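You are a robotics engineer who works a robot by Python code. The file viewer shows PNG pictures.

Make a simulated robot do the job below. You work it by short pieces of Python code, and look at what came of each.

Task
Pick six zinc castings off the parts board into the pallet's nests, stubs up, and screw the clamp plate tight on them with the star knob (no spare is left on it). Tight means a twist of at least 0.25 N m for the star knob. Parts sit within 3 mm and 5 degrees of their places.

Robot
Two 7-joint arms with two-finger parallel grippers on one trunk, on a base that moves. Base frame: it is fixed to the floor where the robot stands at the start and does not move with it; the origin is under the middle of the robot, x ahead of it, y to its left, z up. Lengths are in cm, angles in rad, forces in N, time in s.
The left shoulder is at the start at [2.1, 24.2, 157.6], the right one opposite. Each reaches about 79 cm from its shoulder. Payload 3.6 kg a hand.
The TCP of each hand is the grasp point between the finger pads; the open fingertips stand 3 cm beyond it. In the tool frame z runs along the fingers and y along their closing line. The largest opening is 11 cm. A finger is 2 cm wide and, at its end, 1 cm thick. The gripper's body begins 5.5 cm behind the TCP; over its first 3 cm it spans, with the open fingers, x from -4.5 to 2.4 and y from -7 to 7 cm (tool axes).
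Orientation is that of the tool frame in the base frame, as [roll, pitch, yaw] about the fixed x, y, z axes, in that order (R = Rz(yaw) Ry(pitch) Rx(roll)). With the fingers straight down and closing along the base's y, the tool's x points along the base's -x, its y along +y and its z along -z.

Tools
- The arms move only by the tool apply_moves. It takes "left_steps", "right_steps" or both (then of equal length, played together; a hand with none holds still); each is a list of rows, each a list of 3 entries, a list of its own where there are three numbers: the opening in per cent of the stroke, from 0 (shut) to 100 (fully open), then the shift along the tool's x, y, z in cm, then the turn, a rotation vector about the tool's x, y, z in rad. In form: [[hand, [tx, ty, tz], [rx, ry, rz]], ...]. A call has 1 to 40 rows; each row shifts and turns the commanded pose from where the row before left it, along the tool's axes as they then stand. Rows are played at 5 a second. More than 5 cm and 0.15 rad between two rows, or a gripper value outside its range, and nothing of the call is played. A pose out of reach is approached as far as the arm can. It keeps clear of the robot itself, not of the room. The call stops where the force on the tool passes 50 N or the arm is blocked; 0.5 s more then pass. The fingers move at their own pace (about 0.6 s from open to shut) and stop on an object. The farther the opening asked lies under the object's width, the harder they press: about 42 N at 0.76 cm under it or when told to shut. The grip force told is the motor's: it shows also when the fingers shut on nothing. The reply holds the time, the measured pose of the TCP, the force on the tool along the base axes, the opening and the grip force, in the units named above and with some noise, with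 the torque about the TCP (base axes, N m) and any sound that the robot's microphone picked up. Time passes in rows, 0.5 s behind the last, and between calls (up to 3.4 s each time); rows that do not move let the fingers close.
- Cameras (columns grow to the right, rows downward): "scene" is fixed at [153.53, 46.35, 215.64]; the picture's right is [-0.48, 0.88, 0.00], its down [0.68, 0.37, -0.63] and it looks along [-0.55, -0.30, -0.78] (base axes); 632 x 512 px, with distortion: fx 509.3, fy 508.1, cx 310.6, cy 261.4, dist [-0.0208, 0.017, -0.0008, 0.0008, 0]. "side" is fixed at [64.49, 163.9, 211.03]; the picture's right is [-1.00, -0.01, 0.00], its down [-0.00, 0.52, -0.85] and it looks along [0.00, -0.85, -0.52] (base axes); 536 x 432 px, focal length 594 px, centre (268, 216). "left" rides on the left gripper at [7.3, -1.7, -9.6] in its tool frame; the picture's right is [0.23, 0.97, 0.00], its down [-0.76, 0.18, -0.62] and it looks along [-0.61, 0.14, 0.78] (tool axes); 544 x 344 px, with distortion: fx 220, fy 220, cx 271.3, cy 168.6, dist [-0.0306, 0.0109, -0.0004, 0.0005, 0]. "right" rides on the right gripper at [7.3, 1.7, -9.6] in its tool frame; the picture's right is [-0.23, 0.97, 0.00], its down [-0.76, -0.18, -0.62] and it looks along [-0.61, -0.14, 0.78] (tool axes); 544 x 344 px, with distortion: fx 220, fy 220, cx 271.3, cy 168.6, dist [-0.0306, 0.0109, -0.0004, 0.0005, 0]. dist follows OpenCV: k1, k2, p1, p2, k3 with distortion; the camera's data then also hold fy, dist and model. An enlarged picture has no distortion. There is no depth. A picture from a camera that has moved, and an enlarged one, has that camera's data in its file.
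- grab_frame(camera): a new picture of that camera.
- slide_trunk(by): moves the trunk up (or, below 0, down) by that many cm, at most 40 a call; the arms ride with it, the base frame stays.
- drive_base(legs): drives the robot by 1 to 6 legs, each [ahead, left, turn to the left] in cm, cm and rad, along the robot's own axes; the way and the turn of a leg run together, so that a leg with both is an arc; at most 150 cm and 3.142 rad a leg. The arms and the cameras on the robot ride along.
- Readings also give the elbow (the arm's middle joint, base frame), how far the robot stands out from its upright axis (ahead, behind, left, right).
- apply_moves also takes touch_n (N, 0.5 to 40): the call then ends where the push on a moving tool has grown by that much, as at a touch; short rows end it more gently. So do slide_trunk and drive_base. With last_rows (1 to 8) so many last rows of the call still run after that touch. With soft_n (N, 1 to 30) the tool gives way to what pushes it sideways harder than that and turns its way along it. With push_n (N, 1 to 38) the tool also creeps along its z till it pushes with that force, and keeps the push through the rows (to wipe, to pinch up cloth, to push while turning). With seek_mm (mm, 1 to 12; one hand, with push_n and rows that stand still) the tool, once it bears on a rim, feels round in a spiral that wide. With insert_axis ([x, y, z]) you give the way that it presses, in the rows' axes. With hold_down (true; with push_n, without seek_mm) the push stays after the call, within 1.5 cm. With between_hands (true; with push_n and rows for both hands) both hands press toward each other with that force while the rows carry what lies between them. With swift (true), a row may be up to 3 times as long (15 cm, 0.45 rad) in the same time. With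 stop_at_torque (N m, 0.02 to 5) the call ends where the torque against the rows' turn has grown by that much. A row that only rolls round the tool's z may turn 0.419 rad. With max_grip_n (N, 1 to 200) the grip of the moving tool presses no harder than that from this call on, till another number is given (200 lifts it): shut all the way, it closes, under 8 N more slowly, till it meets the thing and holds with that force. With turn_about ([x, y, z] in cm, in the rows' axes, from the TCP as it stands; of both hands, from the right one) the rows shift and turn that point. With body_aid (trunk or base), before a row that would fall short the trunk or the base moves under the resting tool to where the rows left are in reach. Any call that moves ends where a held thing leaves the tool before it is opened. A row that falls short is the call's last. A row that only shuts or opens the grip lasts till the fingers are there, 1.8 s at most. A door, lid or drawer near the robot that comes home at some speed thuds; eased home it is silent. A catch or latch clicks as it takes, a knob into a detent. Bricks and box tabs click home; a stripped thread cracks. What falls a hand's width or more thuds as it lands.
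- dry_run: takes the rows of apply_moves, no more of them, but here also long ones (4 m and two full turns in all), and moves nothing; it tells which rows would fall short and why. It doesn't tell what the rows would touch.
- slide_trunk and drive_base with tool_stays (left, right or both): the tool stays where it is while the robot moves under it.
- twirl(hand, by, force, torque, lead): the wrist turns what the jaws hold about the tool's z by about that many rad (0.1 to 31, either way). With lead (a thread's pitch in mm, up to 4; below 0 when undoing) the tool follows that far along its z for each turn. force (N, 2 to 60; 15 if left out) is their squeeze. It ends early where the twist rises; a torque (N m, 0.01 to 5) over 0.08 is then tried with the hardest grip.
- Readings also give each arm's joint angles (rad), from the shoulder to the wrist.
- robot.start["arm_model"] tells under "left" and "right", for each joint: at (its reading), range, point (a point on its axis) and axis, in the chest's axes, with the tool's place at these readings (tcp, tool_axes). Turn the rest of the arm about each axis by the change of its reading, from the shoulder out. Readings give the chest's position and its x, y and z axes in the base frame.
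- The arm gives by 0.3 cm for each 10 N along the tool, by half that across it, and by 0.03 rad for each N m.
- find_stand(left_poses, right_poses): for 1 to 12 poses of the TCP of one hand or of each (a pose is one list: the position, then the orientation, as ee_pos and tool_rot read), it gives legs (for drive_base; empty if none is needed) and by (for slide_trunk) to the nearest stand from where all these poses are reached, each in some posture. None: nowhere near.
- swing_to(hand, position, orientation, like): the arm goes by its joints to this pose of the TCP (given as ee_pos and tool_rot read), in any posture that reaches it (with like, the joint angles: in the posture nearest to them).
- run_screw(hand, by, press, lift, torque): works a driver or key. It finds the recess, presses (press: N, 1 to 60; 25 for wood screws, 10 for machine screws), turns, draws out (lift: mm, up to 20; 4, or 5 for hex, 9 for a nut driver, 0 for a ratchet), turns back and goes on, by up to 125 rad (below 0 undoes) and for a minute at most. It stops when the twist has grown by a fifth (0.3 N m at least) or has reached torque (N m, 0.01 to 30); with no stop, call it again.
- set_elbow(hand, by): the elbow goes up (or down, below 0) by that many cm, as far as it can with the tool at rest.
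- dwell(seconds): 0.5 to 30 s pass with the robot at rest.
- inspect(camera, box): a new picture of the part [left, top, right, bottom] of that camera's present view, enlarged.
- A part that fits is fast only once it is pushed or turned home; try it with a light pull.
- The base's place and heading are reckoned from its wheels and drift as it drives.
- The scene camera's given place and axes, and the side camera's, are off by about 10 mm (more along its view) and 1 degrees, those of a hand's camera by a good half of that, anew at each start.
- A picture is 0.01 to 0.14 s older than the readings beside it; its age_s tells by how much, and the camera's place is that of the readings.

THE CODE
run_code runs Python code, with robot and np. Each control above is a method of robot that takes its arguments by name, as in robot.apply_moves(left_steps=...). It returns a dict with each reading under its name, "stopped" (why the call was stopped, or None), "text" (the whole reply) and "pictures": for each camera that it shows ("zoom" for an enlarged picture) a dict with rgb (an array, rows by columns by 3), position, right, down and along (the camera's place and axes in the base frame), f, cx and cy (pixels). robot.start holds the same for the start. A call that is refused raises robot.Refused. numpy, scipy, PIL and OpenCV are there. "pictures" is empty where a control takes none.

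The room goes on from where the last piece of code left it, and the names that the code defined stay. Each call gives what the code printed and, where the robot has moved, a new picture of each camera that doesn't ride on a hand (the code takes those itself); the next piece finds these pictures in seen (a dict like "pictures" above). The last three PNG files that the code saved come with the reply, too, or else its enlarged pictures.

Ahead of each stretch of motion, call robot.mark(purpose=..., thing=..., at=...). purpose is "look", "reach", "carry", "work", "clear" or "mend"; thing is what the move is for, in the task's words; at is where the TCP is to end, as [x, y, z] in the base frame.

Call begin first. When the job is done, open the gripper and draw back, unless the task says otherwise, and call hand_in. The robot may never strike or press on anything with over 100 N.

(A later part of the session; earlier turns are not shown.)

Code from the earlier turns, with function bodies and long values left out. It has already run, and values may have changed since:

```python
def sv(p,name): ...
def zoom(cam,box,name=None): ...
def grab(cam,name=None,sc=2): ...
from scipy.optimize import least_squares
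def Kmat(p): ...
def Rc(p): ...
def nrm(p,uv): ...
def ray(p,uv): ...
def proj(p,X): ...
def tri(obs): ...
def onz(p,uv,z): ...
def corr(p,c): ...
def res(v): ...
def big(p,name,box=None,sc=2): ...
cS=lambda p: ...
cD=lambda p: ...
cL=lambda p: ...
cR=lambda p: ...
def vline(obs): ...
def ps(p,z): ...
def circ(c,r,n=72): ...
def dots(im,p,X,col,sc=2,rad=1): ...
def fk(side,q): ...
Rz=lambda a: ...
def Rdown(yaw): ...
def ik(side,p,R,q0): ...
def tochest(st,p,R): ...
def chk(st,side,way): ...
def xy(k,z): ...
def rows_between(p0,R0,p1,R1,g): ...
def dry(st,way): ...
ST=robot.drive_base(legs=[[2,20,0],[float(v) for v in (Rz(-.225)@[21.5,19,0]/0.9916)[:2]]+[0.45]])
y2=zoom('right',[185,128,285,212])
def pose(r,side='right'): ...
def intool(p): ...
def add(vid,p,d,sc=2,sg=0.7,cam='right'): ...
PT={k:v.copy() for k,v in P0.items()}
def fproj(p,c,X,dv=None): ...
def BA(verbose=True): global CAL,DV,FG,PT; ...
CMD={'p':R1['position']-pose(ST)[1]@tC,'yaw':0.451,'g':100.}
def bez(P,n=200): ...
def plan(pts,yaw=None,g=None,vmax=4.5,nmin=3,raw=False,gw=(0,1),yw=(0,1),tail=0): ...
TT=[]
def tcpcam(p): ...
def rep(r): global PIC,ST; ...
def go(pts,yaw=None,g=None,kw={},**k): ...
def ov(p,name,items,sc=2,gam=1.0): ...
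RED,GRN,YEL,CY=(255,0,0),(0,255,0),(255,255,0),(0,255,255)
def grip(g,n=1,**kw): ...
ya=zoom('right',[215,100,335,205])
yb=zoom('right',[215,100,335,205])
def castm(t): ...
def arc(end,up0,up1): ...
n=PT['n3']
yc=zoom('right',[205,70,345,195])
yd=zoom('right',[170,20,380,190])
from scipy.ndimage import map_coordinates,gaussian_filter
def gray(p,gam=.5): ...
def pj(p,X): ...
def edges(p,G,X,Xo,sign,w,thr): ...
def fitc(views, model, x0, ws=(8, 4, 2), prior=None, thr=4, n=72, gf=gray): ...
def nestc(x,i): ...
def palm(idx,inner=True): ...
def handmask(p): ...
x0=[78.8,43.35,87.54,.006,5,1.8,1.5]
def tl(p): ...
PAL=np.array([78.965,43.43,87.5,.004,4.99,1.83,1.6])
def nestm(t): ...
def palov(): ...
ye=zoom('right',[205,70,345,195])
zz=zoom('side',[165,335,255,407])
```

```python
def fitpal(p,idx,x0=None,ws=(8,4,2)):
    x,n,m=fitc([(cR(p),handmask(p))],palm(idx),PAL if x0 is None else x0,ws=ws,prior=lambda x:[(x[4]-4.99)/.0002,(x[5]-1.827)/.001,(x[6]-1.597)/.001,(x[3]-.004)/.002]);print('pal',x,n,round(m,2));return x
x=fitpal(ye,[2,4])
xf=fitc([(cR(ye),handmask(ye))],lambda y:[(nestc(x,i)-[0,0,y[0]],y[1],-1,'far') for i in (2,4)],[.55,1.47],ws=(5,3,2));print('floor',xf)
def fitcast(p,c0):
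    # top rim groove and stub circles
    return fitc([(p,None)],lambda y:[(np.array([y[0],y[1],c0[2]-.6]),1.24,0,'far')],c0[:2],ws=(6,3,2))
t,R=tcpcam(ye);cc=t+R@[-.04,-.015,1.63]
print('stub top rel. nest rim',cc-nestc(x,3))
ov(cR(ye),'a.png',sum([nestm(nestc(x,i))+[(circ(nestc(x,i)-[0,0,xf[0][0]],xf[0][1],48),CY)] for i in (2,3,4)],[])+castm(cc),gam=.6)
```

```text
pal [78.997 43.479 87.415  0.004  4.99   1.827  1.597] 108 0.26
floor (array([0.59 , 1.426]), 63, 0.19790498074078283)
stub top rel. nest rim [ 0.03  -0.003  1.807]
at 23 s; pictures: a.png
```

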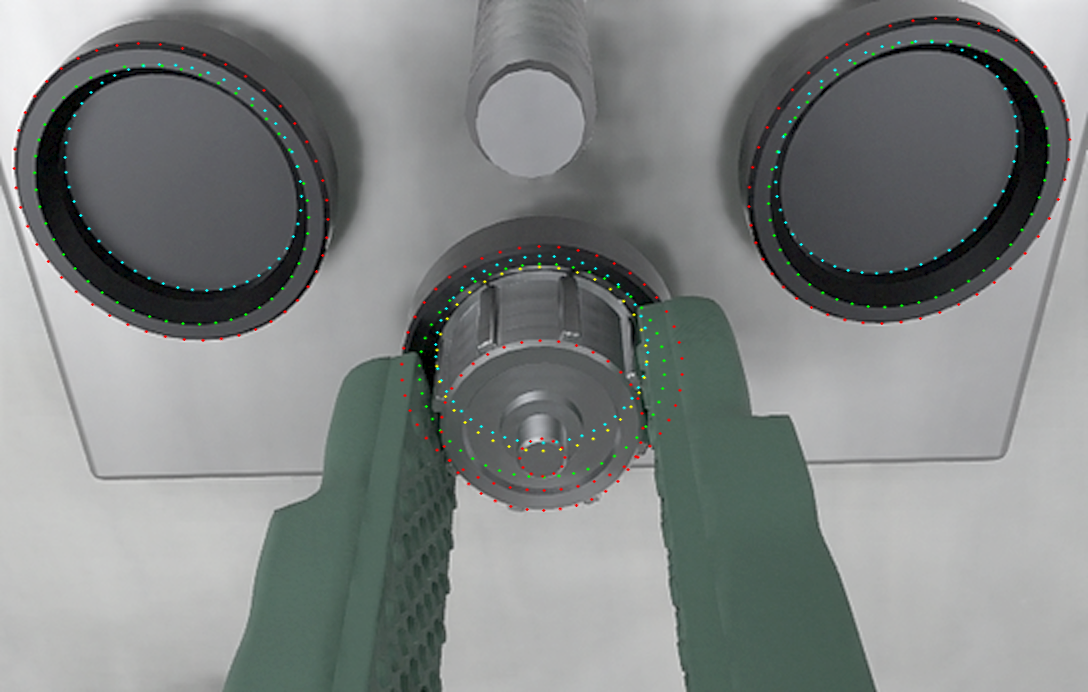

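```python
CMD['p']=np.array([83.95,43.32,90.8])
robot.mark(purpose='clear',thing='first zinc casting',at=[83.95,43.3,96])
grip(35)
yf=zoom('right',[205,70,345,195]);x=fitpal(yf,[2,4])
ov(cR(yf),'a.png',sum([nestm(nestc(x,i)) for i in (2,3,4)],[])+castm(nestc(x,3)+[0,0,1.61]),gam=.6)
```

```text
t 23.2 stop None cmd [83.95 43.32 90.8 ] ee [83.92 43.32 90.99] cam-tcp [83.98  43.462 90.848] rot err [-1.45   1.712 -1.921]
  F [-0.7, 0.2, 1.0] T [-0.01, -0.01, 0.02] w 3.85 gf 0.0 q [0.976, 0.346, -0.752, 1.131, 1.48, -2.098, 1.428] elbow [64.71, 21.84, 108.45] chest [26.49, 39.99, 126.05]
   ["right joints allow a turn about the tool's z of: [1.571, -4.363]"]
pal [78.988 43.47  87.422  0.005  4.99   1.827  1.597] 110 0.26
at 23 s; pictures: scene, side, a.png
```

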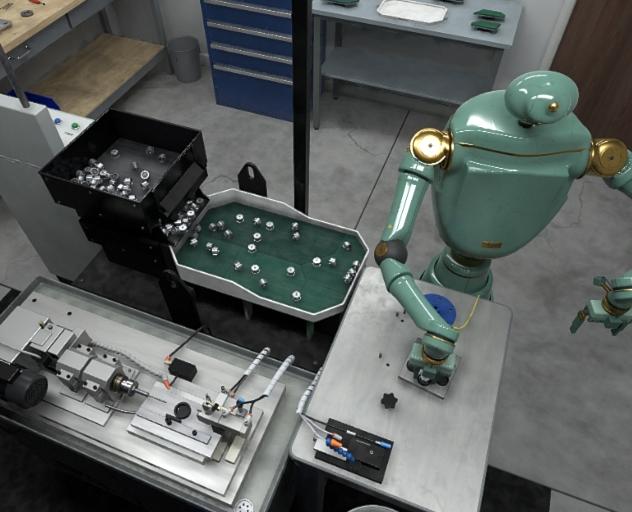

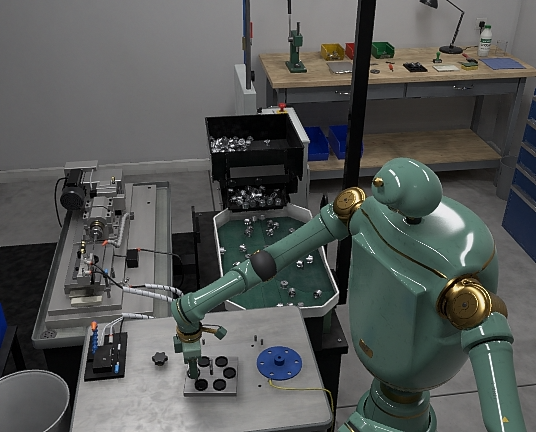

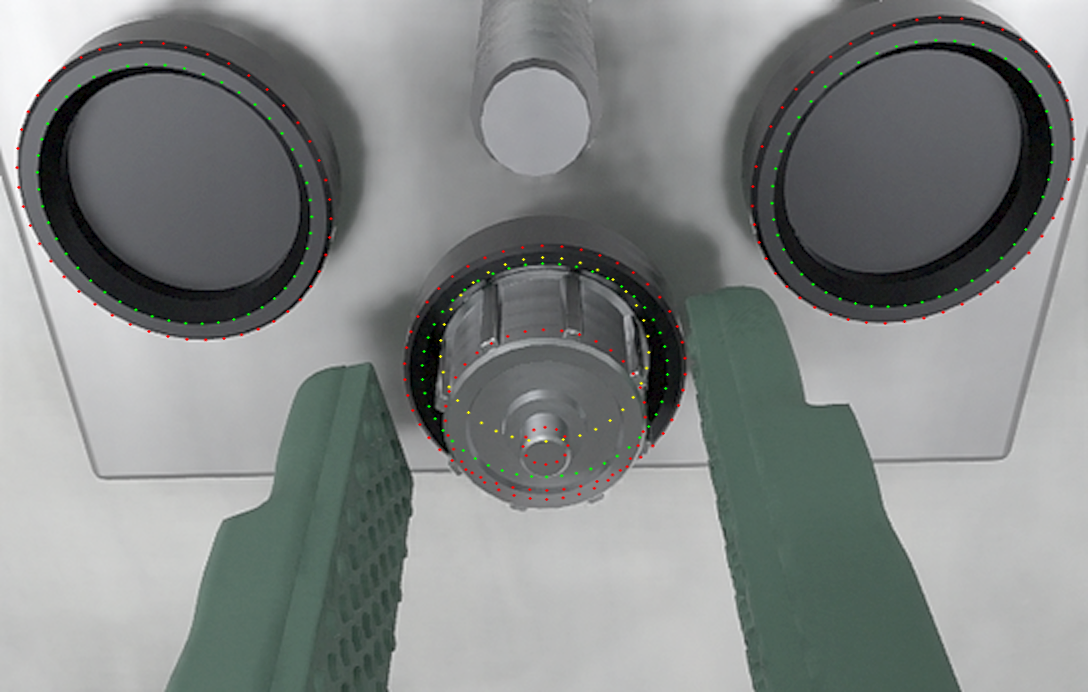

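```python
zz=zoom('scene',[400,340,460,400]);big(zz,'a.png')
ov(zz,'a.png',[],gam=.6)
yg=zoom('right',[240,112,305,178]);ov(yg,'b.png',[],gam=.5)
xs=fitc([(cS(zz),None)],palm([2,4],False),PAL+[-.2,.3,0,0,0,0,0],ws=(10,6,3,2),prior=lambda x:[(x[2]-87.5)/.001,(x[4]-4.99)/.0002,(x[5]-1.827)/.001,(x[6]-1.597)/.001,(x[3]-.002)/.002]);print(xs,zz['f'])
```

```text
(array([78.902, 43.643, 87.5  ,  0.013,  4.99 ,  1.827,  1.597]), 34, 0.2341532051691345) 4297.8
at 23 s; pictures: a.png, b.png
```

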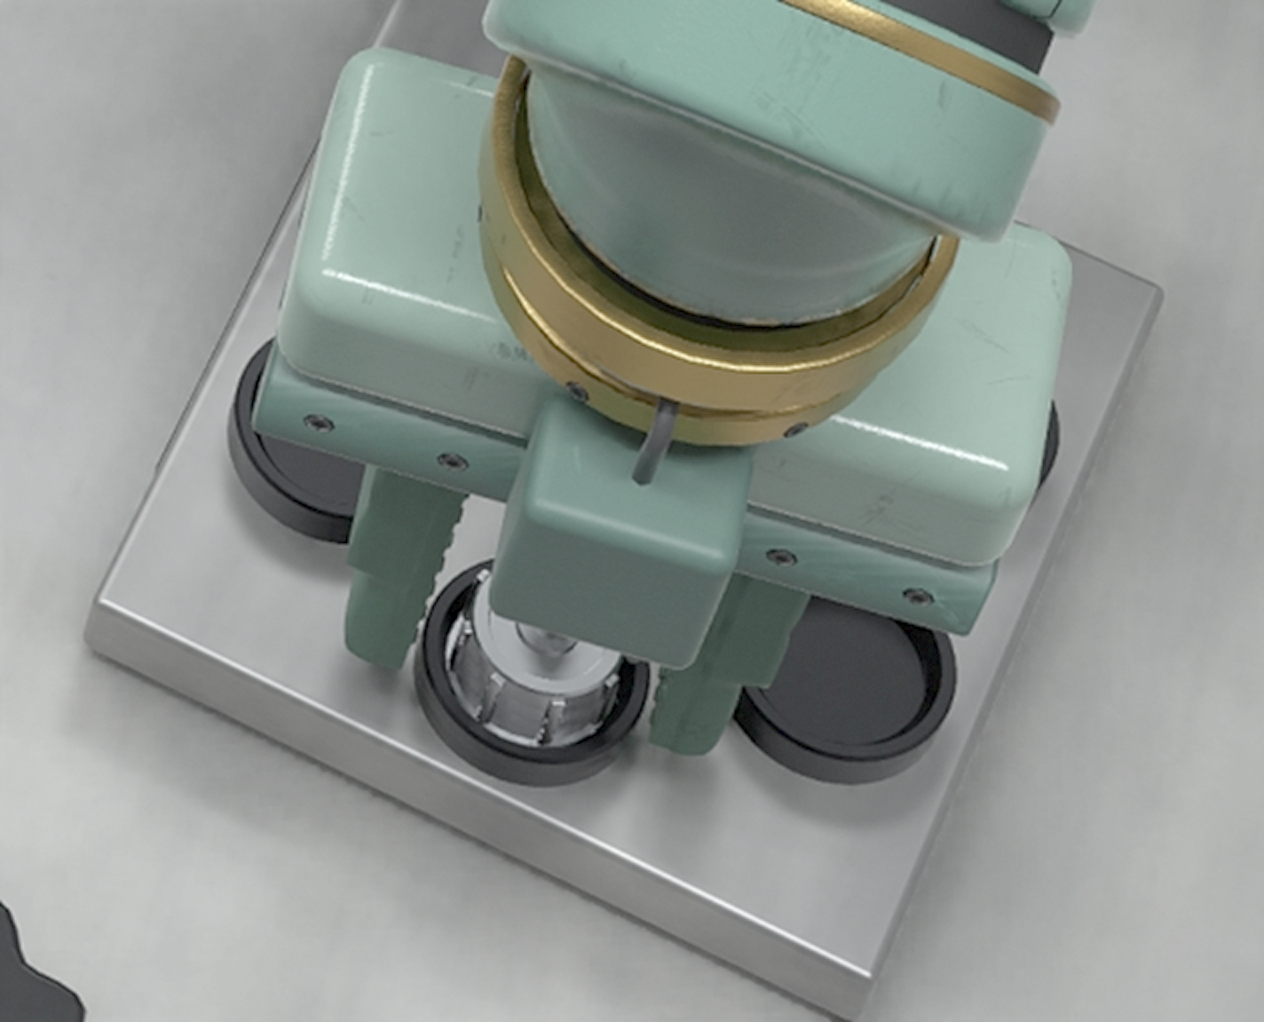

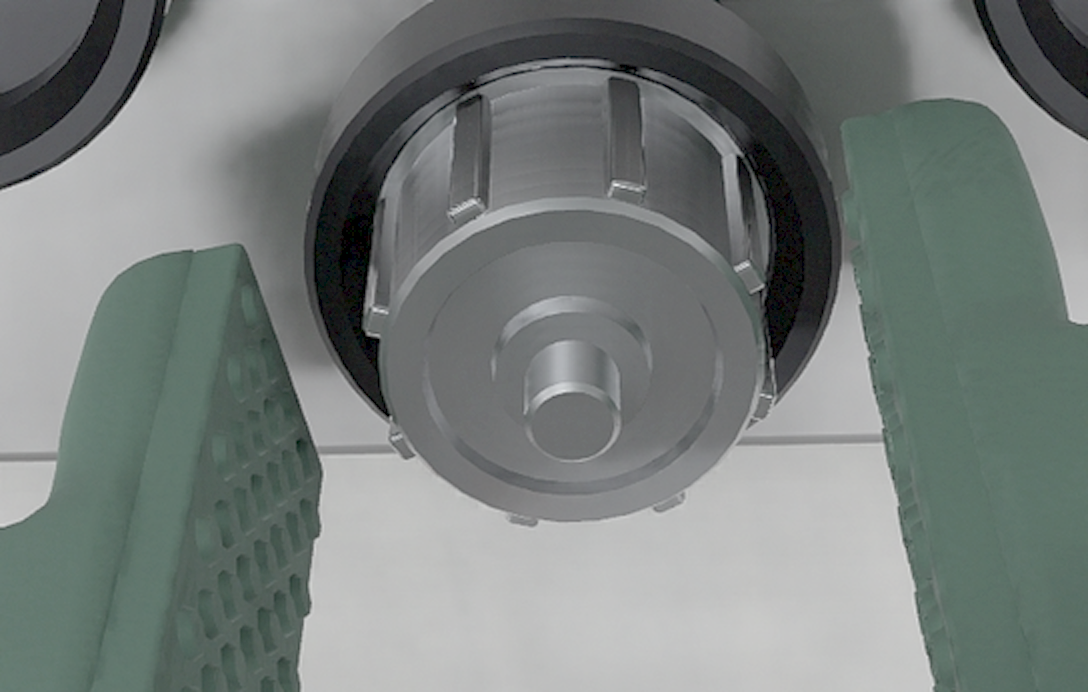

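```python
ORD=['first','second','third','fourth','fifth','sixth']
def clearance(pts,zoff,rad):
    C=bez([CMD['p']]+list(pts));out=[]
    obst=[('stud',PAL[0],PAL[1],92.4,.45)]+[('c%d'%i,*nestc(PAL,i)[:2],89.3,1.4) for i in FILLED]
    for nm,x,y,z,r in obst:
        d=np.hypot(np.maximum(0,np.hypot(C[:,0]-x,C[:,1]-y)-r-rad),np.maximum(0,C[:,2]-zoff-z));out.append((nm,round(float(d.min()),1)))
    k=np.argmin(abs(C[:,1]-13));out.append(('edge',round(float(C[k,2]-zoff-85),1)))
    for nm,e in (('lat0',C[0]),('lat1',C[-1])):
        m=(C[:,2]<e[2]+2.2)&(np.linalg.norm(C[:,:2]-e[:2],axis=1)<10);out.append((nm,round(float(np.linalg.norm(C[m,:2]-e[:2],axis=1).max()),2)))
    print(out)
def arc(end,up0,up1):
    a=CMD['p'];b=np.array(end,float)
    return [[a[0],a[1],up0-2],[a[0],a[1],up0+1],[b[0],b[1],up1+1],[b[0],b[1],up1-2],b]
def reach(k,no,yaw=-.4,up0=100,up1=96):
    c=PT[k];e=[c[0]+.03,c[1]-.08,83.22]
    robot.mark(purpose='reach',thing=ORD[no]+' zinc casting on the parts board',at=[float(v) for v in e])
    pts=arc(e,up0,up1);clearance(pts,3,3)
    go(pts,yaw=yaw,g=42,gw=(.15,.6),yw=(.08,.88))
    y=zoom('right',[215,100,335,205]);ov(cR(y),'a.png',castm(c));return y
FILLED=[3]
yh=reach('D',1)
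zs=zoom('scene',[400,340,460,400]);ov(zs,'b.png',[],gam=.7)
zt=zoom('side',[175,345,245,402]);ov(zt,'c.png',[],gam=.7)
```

```text
[('stud', 1.4), ('c3', 0.0), ('edge', 8.5), ('lat0', 0.12), ('lat1', 0.03)]
t 27.0 stop None cmd [72.906 -4.235 83.22 ] ee [72.8  -4.18 83.24] cam-tcp [72.821 -4.087 83.457] rot err [0.781 1.603 2.482]
  F [-0.6, -1.0, 0.0] T [0.03, -0.03, -0.05] w 4.48 gf 0.0 q [0.005, 1.587, -0.777, 1.525, 1.864, -0.827, 0.983] elbow [53.79, -8.32, 124.39] chest [26.49, 39.98, 126.0]
   ["right joints allow a turn about the tool's z of: [1.92, -3.84]"]
at 27 s; pictures: scene, side, a.png, b.png, c.png
```

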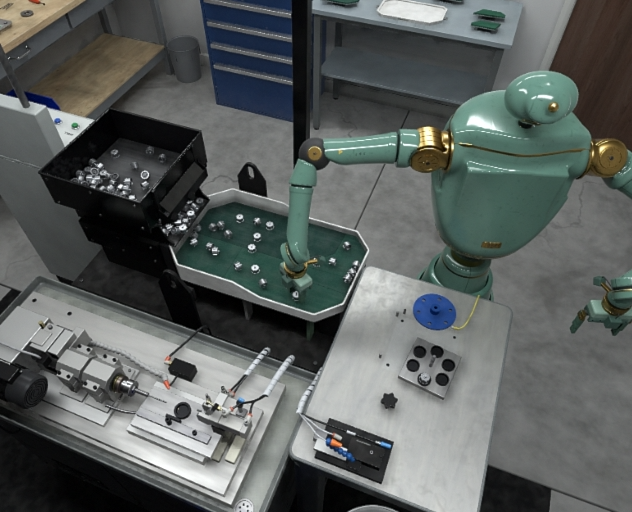

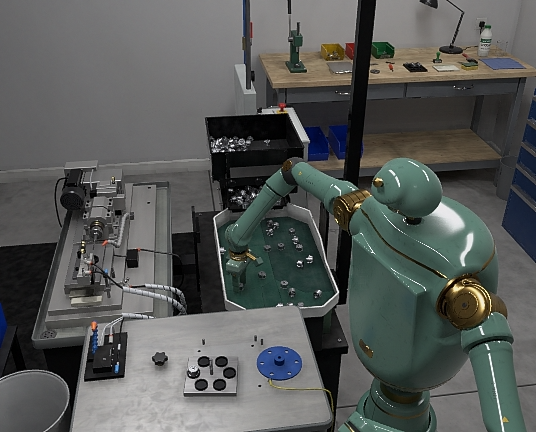

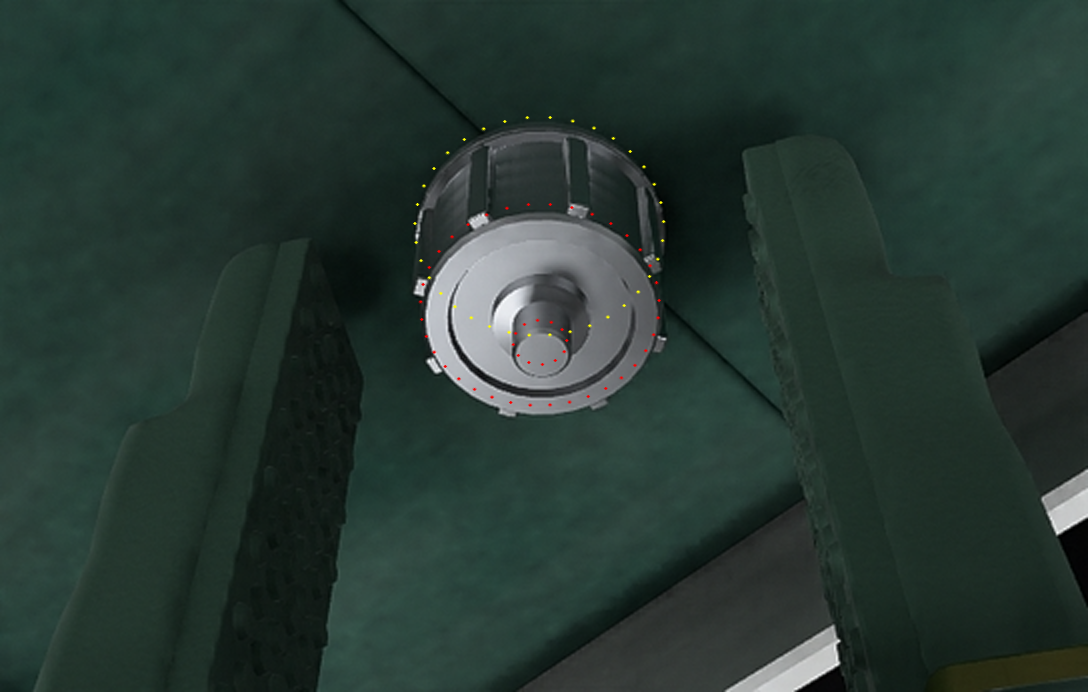

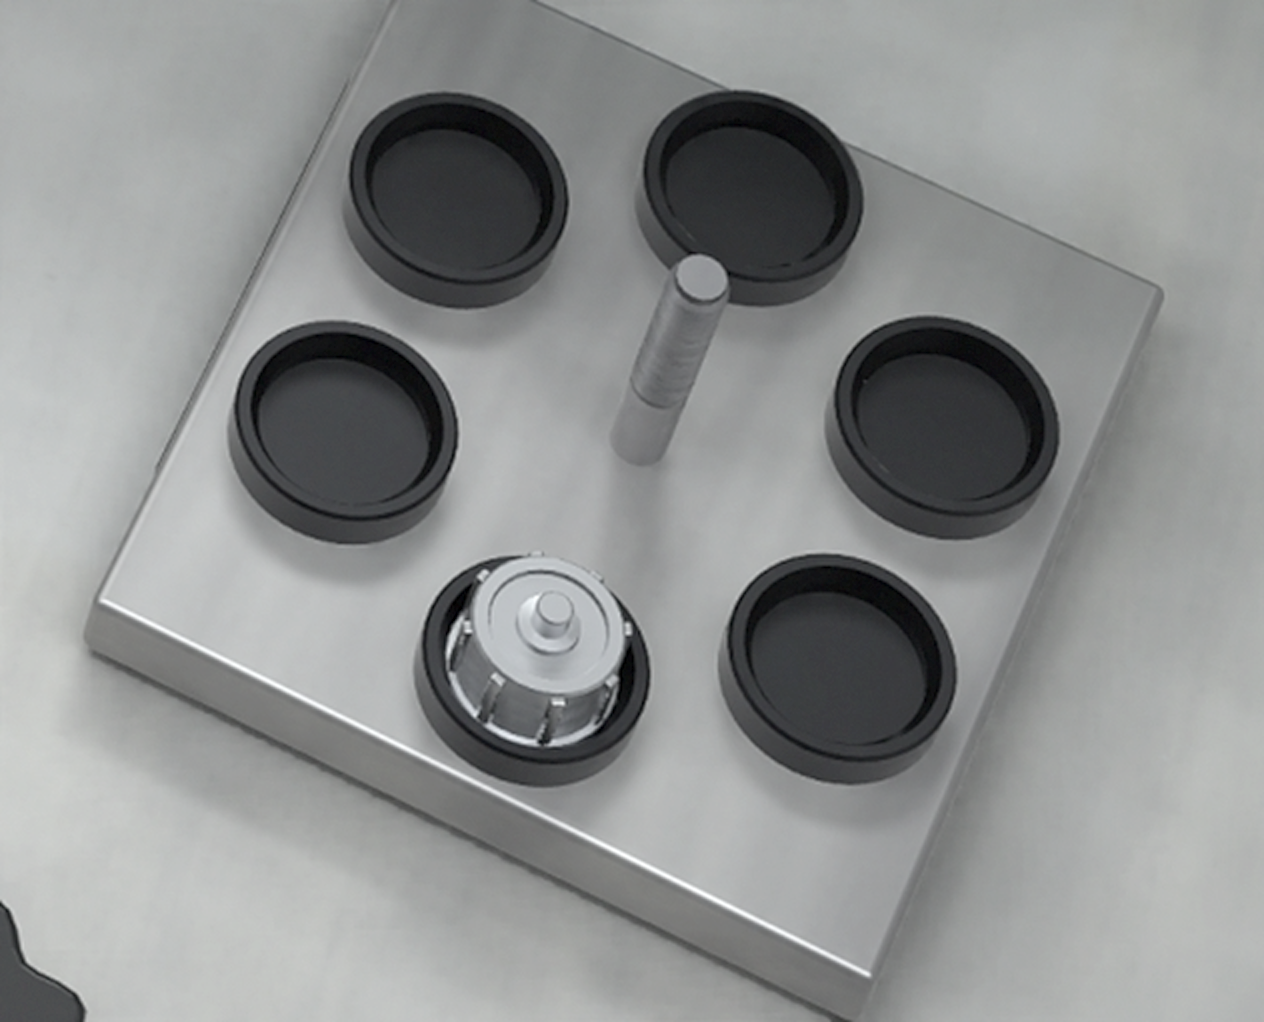

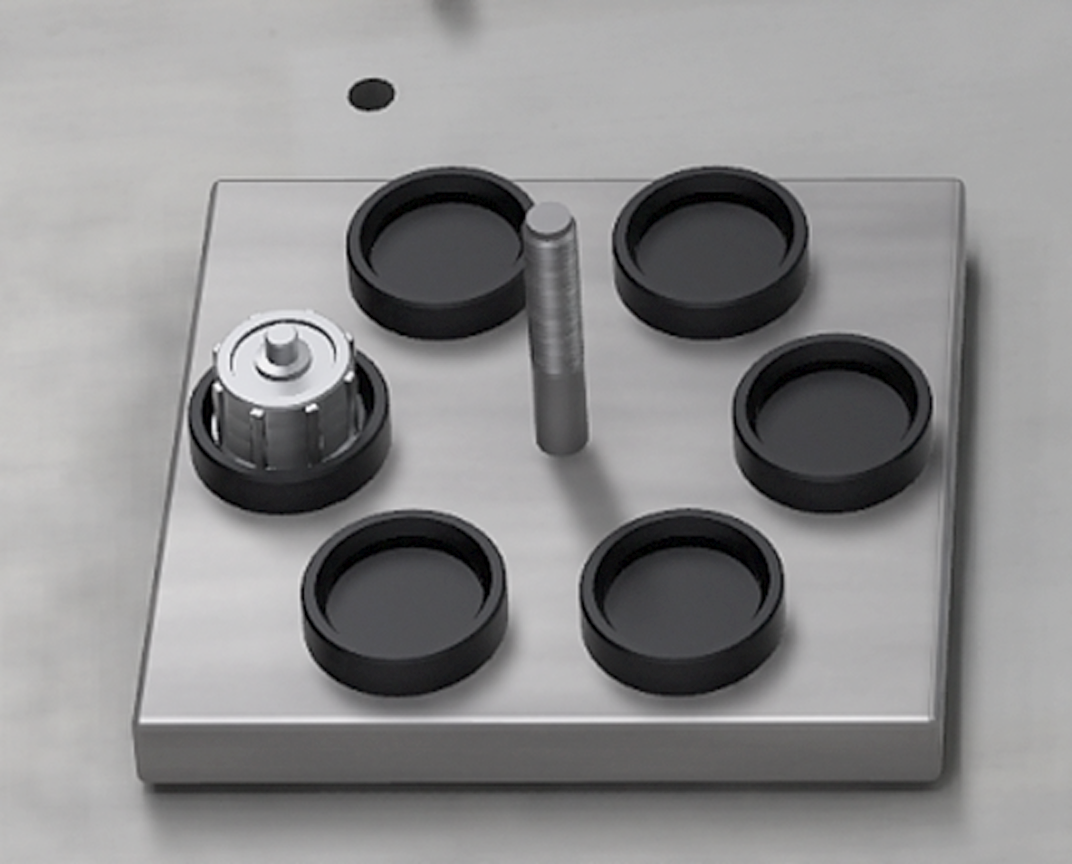

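```python
def align(pc,idx,mask=None,ws=(10,6,3,2)):
    x,n,m=fitc([(pc,mask)],palm(idx),PAL+([-.1,.1,0,0,0,0,0] if mask is None else 0),ws=ws,prior=lambda x:[(x[2]-87.5)/(.0003 if mask is None else 10),(x[4]-4.99)/.0002,(x[5]-1.827)/.001,(x[6]-1.597)/.001,(x[3]-.004)/.002])
    print('align',x,n,round(m,2));q=dict(pc);q['position']=pc['position']+PAL[:3]-x[:3];return q
aS=align(cS(zs),[0,1,2,4,5]);aD=align(cD(zt),[0,1,2,4,5]);aH=align(cR(yf),[2,4],handmask(yf))
X,e=tri([(aS,(554.5/2,607/2)),(aD,(281/2,334/2)),(aH,(546/2,457/2))]);print(X-nestc(PAL,3),e)
print('stud',tri([(aS,(701.5/2,276/2)),(aD,(549.5/2,217/2)),(aH,(535/2,122/2))]))
ov(aS,'a.png',palov()+castm(nestc(PAL,3)+[0,0,1.61]),gam=.7);ov(aD,'b.png',palov()+castm(nestc(PAL,3)+[0,0,1.61]),gam=.7)
print(fitc([(aS,None),(aD,None)],lambda y:[(nestc(PAL,i)-[0,0,y[0]],y[1],-1,'far') for i in (0,1,2,4,5)],[.55,1.44],ws=(3,2,2)))
```

```text
align [78.912 43.686 87.5    0.002  4.99   1.827  1.83 ] 357 0.24
align [78.993 43.645 87.5    0.003  4.99   1.827  1.83 ] 353 0.24
align [79.002 43.434 87.546 -0.015  4.99   1.697  1.697] 80 0.43
[-0.005  0.     1.79 ] [0.03, 0.04, 0.06]
stud (array([78.94, 43.45, 92.24]), [0.02, 0.03, 0.04])
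(array([0.531, 1.414]), 345, 0.24712882240368733)
at 27 s; pictures: a.png, b.png
```

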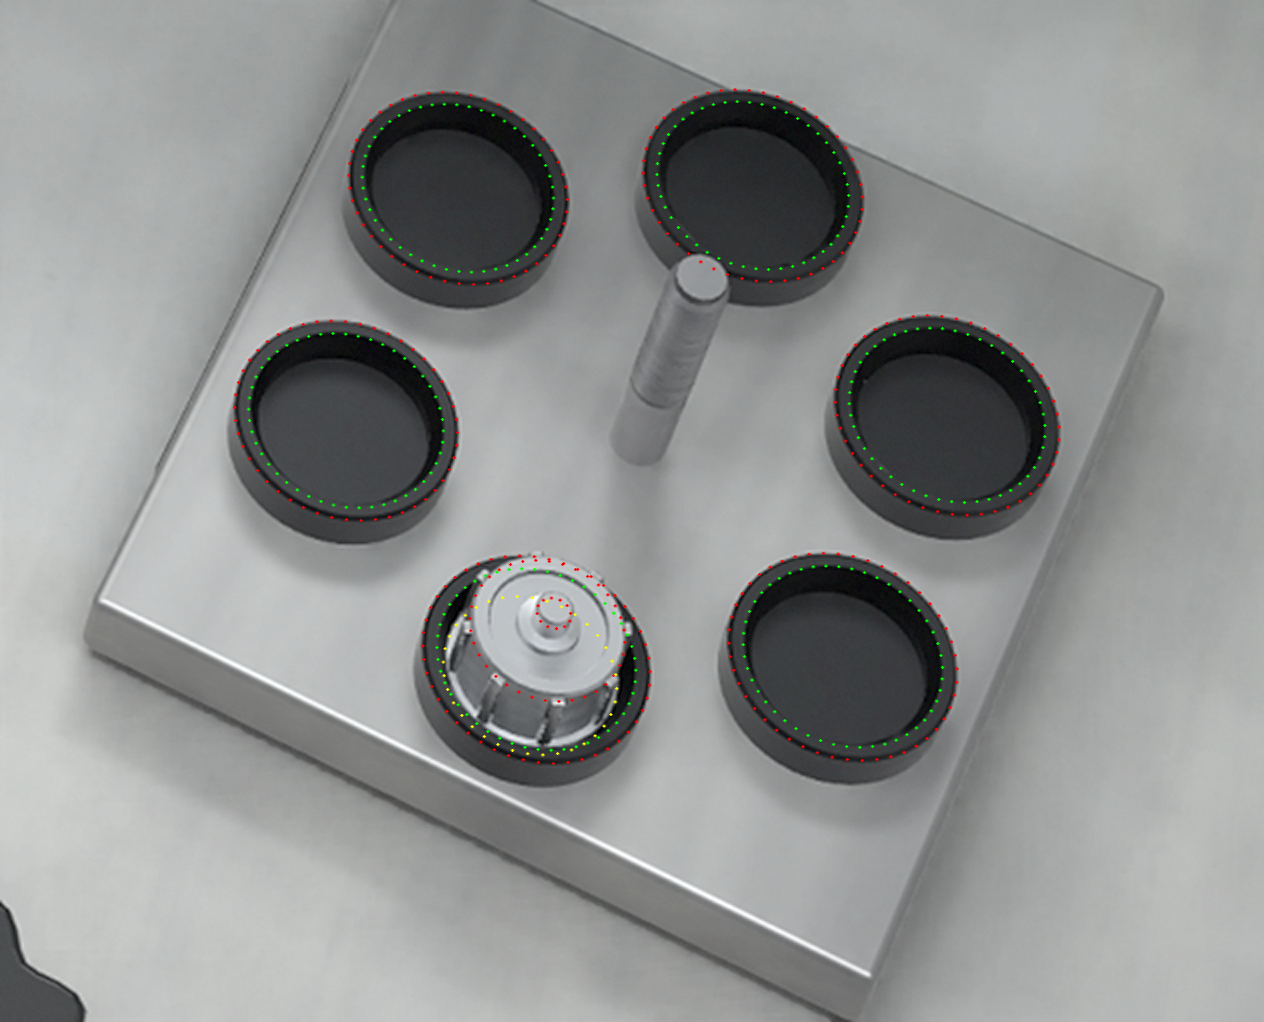

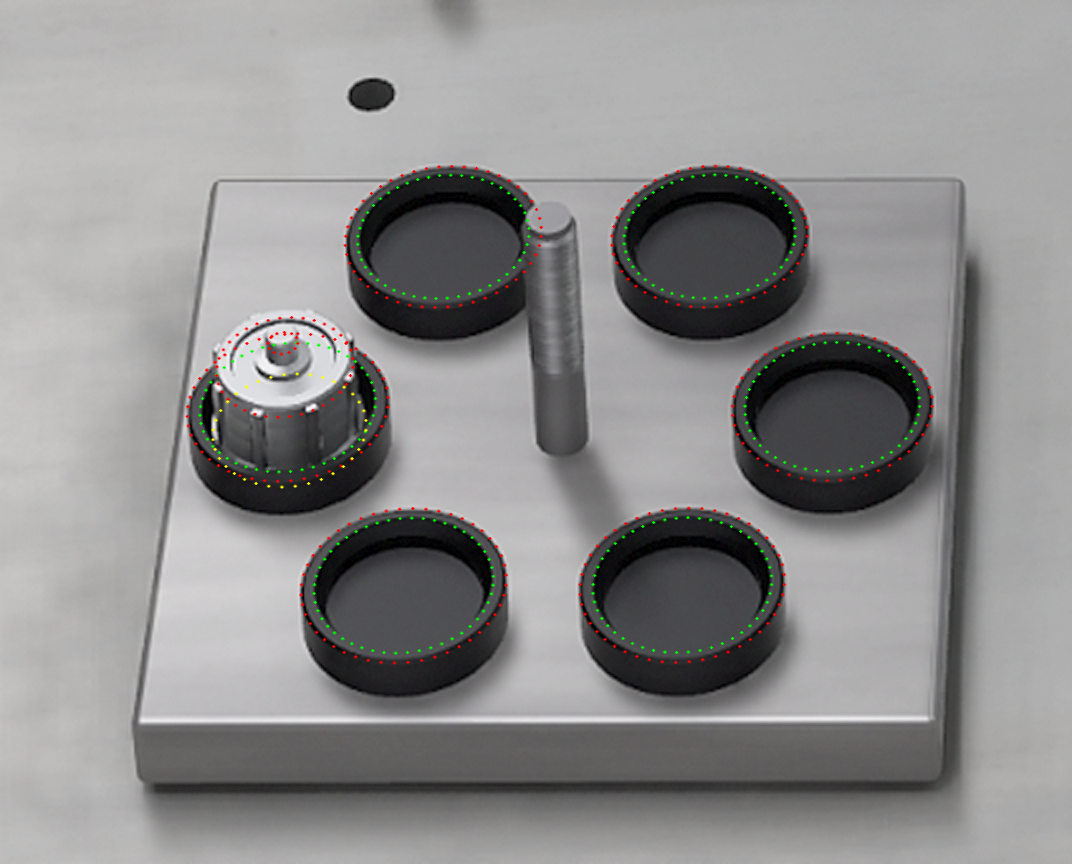

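```python
def ppri(zfix): return lambda x:[(x[2]-87.5)/(.0003 if zfix else .3),(x[4]-4.99)/.0002,(x[5]-1.827)/.001,(x[6]-1.597)/.001,(x[3]-.004)/.002]
def fitpal2(pc,idx,mask=None,zfix=False,rot=True):
    full=lambda y:np.array([y[0],y[1],87.5 if zfix else y[2],y[3] if rot else PAL[3],4.99,1.827,1.597])
    pr=lambda y:[(y[2]-87.5)/.5,(y[3]-PAL[3])/.01]
    y,n,m=fitc([(pc,mask)],lambda y:palm(idx,False)(full(y)),PAL[:4],ws=(9,5,3),prior=pr)
    y,n,m=fitc([(pc,mask)],lambda y:palm(idx)(full(y)),y,ws=(2,2),prior=pr)
    print('pal',y,n,round(m,2));return full(y)
def align(pc,idx,mask=None):
    x=fitpal2(pc,idx,mask,mask is None);q=dict(pc);q['position']=pc['position']+PAL[:3]-x[:3];return q
def carry(i,no,up0=97,up1=101,yaw=.2):
    grip(0)
    n=nestc(PAL,i);robot.mark(purpose='carry',thing=ORD[no]+' zinc casting into its nest',at=[float(n[0]),float(n[1]),90.85])
    pts=arc([n[0]-.04,n[1]-.12,92.3],up0,up1);clearance(pts,3.85,2.4)
    go(pts,yaw=yaw,yw=(.1,.9))
    return look(i)
def look(i,off=(-.06,-.015)):
    global YY,DX
    YY=zoom('right',[150,5,400,205]);x=fitpal2(cR(YY),[k for k in range(6) if k not in FILLED and k!=i],handmask(YY))
    t,R=tcpcam(YY);cc=t+R@[off[0],off[1],1.62];DX=nestc(x,i)-cc;print('nest - casting',DX)
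    ov(cR(YY),'a.png',sum([nestm(nestc(x,k)) for k in range(6)],[])+castm(cc),gam=.6)
carry(4,1,up1=103)
```

```text
t 28.7 stop None cmd [72.906 -4.235 83.22 ] ee [72.87 -3.99 83.41] cam-tcp [72.902 -4.082 83.432] rot err [ 1.288  2.023 -0.877]
  F [0.4, 0.3, 0.3] T [-0.01, -0.04, 0.03] w 2.63 gf 20.2 q [0.007, 1.585, -0.775, 1.525, 1.864, -0.834, 0.986] elbow [53.79, -8.32, 124.39] chest [26.5, 39.97, 126.0]
   ["right joints allow a turn about the tool's z of: [1.92, -3.84]"]
[('stud', 1.3), ('c3', 1.1), ('edge', 8.9), ('lat0', 0.02), ('lat1', 0.06)]
t 33.5 stop None cmd [81.403 47.641 92.3  ] ee [81.43 47.78 92.52] cam-tcp [81.485 47.907 92.468] rot err [-2.614 -1.004 -3.839]
  F [-0.7, 0.2, -0.9] T [0.02, 0.0, 0.01] w 2.63 gf 20.3 q [1.056, 0.311, -0.911, 1.157, 1.573, -2.086, 1.571] elbow [65.45, 23.94, 110.13] chest [26.51, 40.0, 126.02]
   ["right joints allow a turn about the tool's z of: [1.396, -4.538]"]
pal [78.951 43.581 87.572  0.004] 257 0.23
nest - casting [-0.12   0.012 -3.276]
at 33 s; pictures: scene, side, a.png
```

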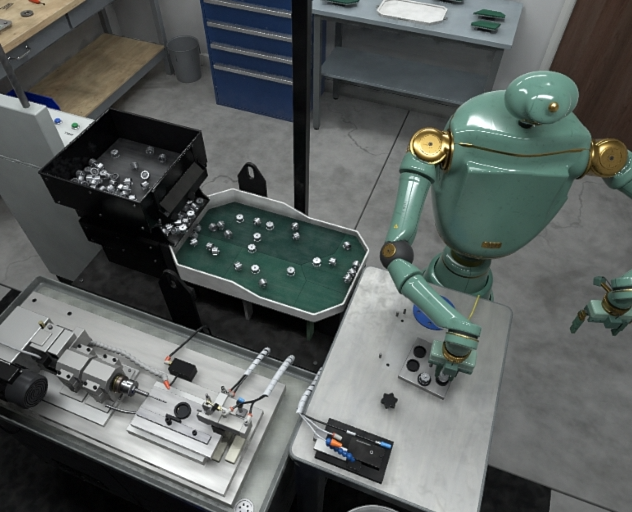

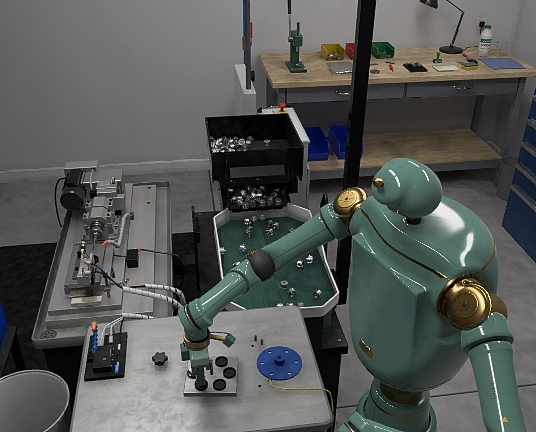

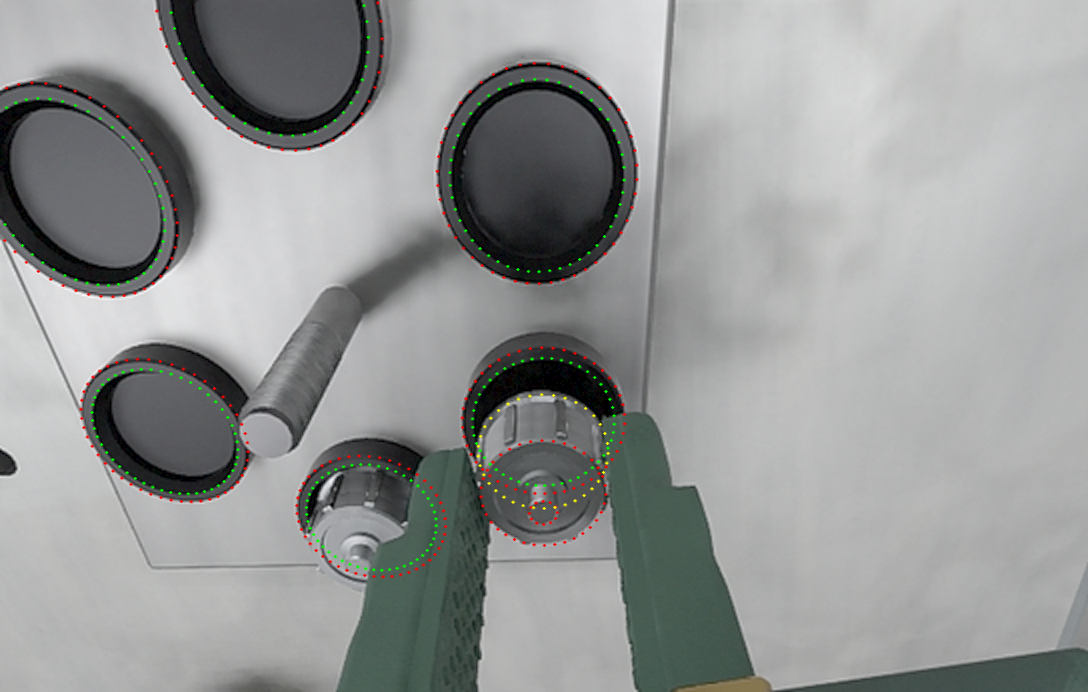

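```python
CMD['p'][2]+=.15
def lower(i,dx,dy,off=(-.03,-.015)):
    p=CMD['p'];e=np.array([p[0]+dx,p[1]+dy,p[2]+DX[2]+1.79-.3])
    r=go([[e[0],e[1],p[2]-.3],[e[0],e[1],p[2]-.7],e],vmax=.6,kw=dict(touch_n=6))
    if r['stopped']: CMD['p']=np.array([e[0],e[1],(r['right_ee_pos'][2]+tcpcam(PIC)[0][2])/2])
    look(i,off)
lower(4,-.09,.01)
```

```text
t 35.3 stop stopped in row 6 (right hand): the force on the tool changed by as much as was asked; the commanded pose now lies on the row's line, as far along as the tool got cmd [81.313 47.651 90.664] ee [81.24 47.75 91.02] cam-tcp [81.34  47.835 90.97 ] rot err [-1.27  -2.588 -5.79 ]
  F [1.4, -0.8, 1.5] T [-0.01, -0.03, 0.02] w 2.63 gf 19.9 q [1.035, 0.302, -0.915, 1.133, 1.529, -2.037, 1.534] elbow [65.38, 23.89, 109.46] chest [26.5, 39.99, 126.02]
   ["right joints allow a turn about the tool's z of: [1.396, -4.538]", "stopped in row 6 (right hand): the force on the tool changed by as much as was asked; the commanded pose now lies on the row's line, as far along as the tool got"]
pal [78.91  43.496 87.54   0.003] 234 0.24
nest - casting [ 0.014  0.002 -1.81 ]
at 35 s; pictures: scene, side, a.png
```

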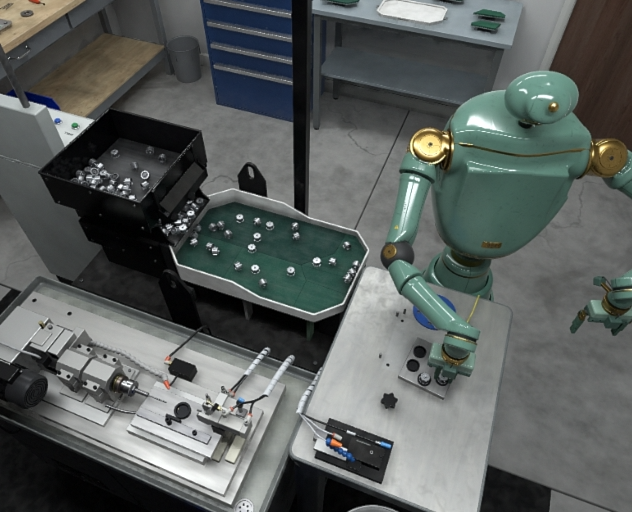

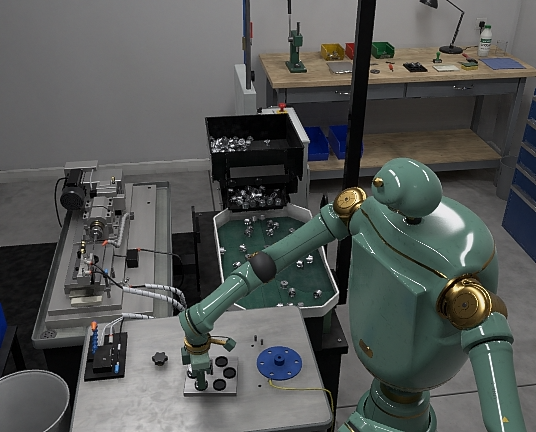

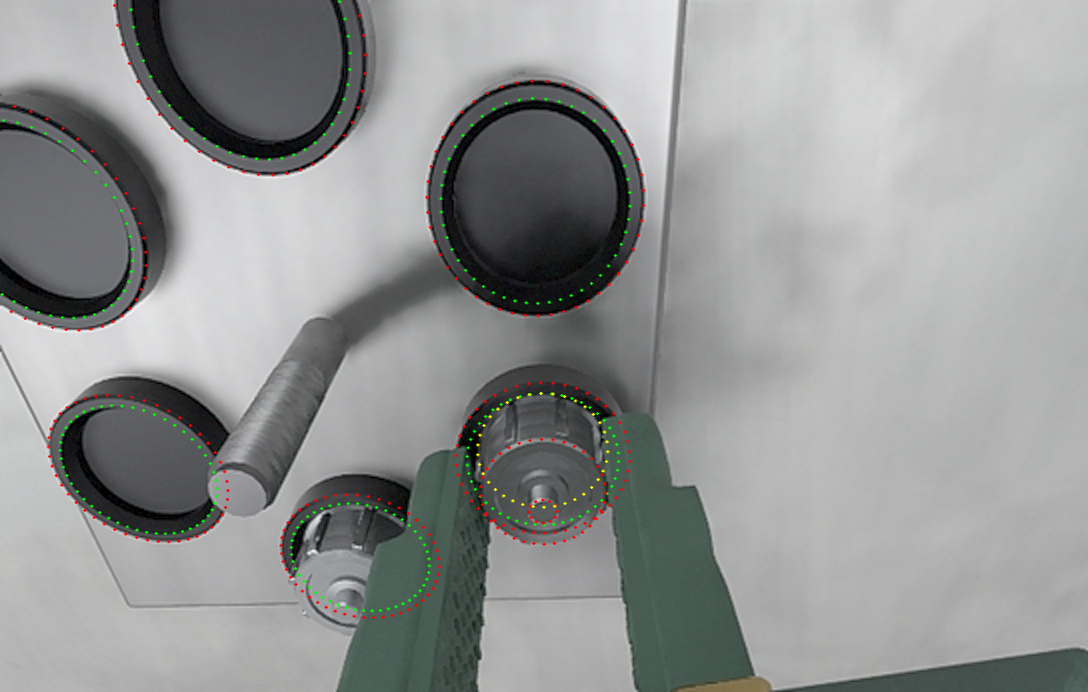

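```python
def release(no):
    p=CMD['p'];robot.mark(purpose='clear',thing=ORD[no]+' zinc casting',at=[float(p[0]),float(p[1]),float(p[2])]);grip(35)
release(1);FILLED.append(4)
yh=reach('C',2,up0=104,up1=96)
```

```text
t 36.0 stop None cmd [81.313 47.651 90.995] ee [81.2  47.77 90.99] cam-tcp [81.303 47.735 90.982] rot err [-1.647 -1.594  2.72 ]
  F [0.0, -0.3, 0.0] T [0.02, 0.0, -0.03] w 3.82 gf 0.0 q [1.035, 0.302, -0.915, 1.133, 1.531, -2.037, 1.529] elbow [65.38, 23.89, 109.46] chest [26.5, 40.0, 126.02]
   ["right joints allow a turn about the tool's z of: [1.396, -4.538]"]
[('stud', 0.9), ('c3', 0.6), ('c4', 0.0), ('edge', 10.4), ('lat0', 0.04), ('lat1', 0.04)]
t 40.6 stop None cmd [ 65.087 -11.033  83.22 ] ee [ 65.11 -10.98  83.24] cam-tcp [ 65.139 -10.956  83.365] rot err [-3.07   1.341  3.753]
  F [0.1, 0.0, -0.1] T [0.0, 0.04, 0.0] w 4.47 gf 0.1 q [0.461, 1.733, -1.524, 1.581, 2.03, -0.517, 0.628] elbow [51.78, -9.23, 127.89] chest [26.48, 39.97, 126.03]
   ["right joints allow a turn about the tool's z of: [2.443, -3.665]"]
at 41 s; pictures: scene, side, a.png
```

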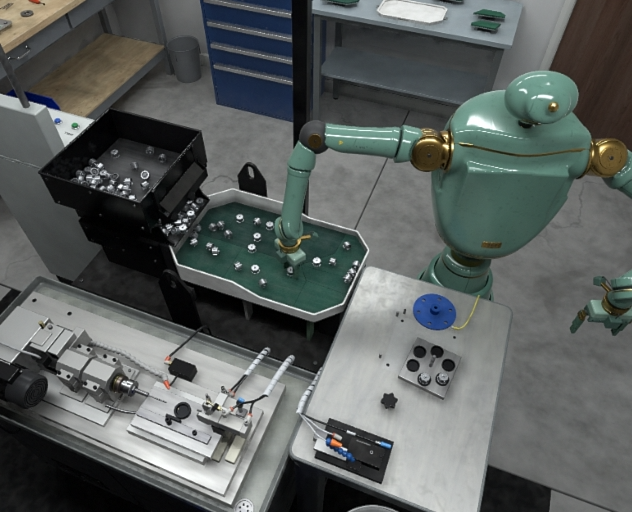

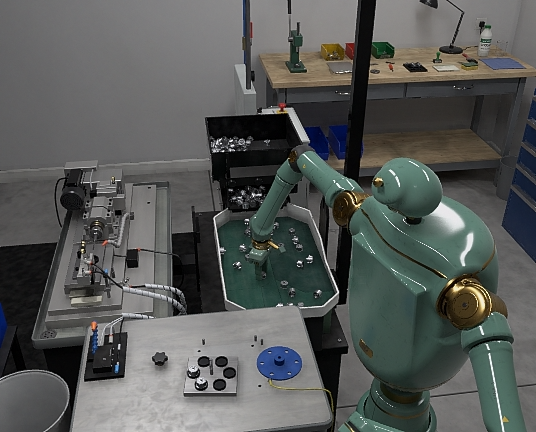

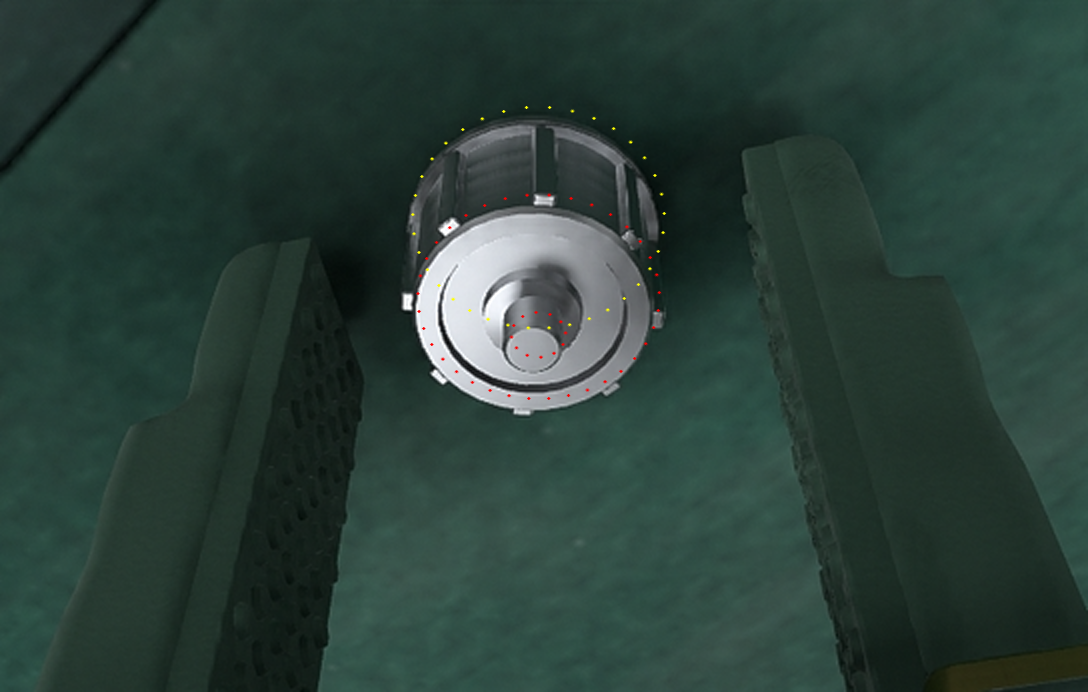

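```python
def carry(i,no,up0=97,up1=101,yaw=.2):
    grip(0)
    assert 2.4<ST['right_gripper_width']<2.9
    n=nestc(PAL,i);robot.mark(purpose='carry',thing=ORD[no]+' zinc casting into its nest',at=[float(n[0]),float(n[1]),90.95])
    pts=arc([n[0]-.08,n[1]-.1,92.35],up0,up1);clearance(pts,3.85,2.4)
    go(pts,yaw=yaw,yw=(.1,.9))
    return look(i,(-.03,-.015))
n=nestc(PAL,5);clearance(arc([n[0],n[1],92.35],97,105),3.85,2.4)
carry(5,2,up1=105)
```

```text
[('stud', 1.9), ('c3', 4.8), ('c4', 1.2), ('edge', 10.5), ('lat0', 0.02), ('lat1', 0.04)]
t 42.3 stop None cmd [ 65.087 -11.033  83.22 ] ee [ 65.13 -10.93  83.29] cam-tcp [ 65.199 -10.745  83.366] rot err [-3.037  2.817  2.286]
  F [-1.1, 0.4, 1.2] T [0.0, 0.0, 0.01] w 2.67 gf 20.3 q [0.461, 1.735, -1.52, 1.583, 2.028, -0.522, 0.635] elbow [51.78, -9.23, 127.89] chest [26.48, 39.97, 126.03]
   ["right joints allow a turn about the tool's z of: [2.443, -3.665]"]
[('stud', 1.8), ('c3', 4.9), ('c4', 1.3), ('edge', 10.5), ('lat0', 0.02), ('lat1', 0.04)]
t 46.8 stop None cmd [76.373 47.641 92.35 ] ee [76.26 47.9  92.43] cam-tcp [76.325 47.801 92.396] rot err [ 0.096 -0.84   1.314]
  F [-0.4, -0.7, -0.5] T [-0.01, 0.02, 0.03] w 2.67 gf 20.4 q [0.916, 0.319, -0.827, 1.412, 1.606, -2.274, 1.794] elbow [63.31, 22.3, 106.79] chest [26.5, 40.0, 126.0]
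   ["right joints allow a turn about the tool's z of: [1.222, -4.712]"]
pal [78.894 43.422 87.466  0.005] 207 0.24
nest - casting [ 0.018 -0.062 -3.31 ]
at 47 s; pictures: scene, side, a.png
```

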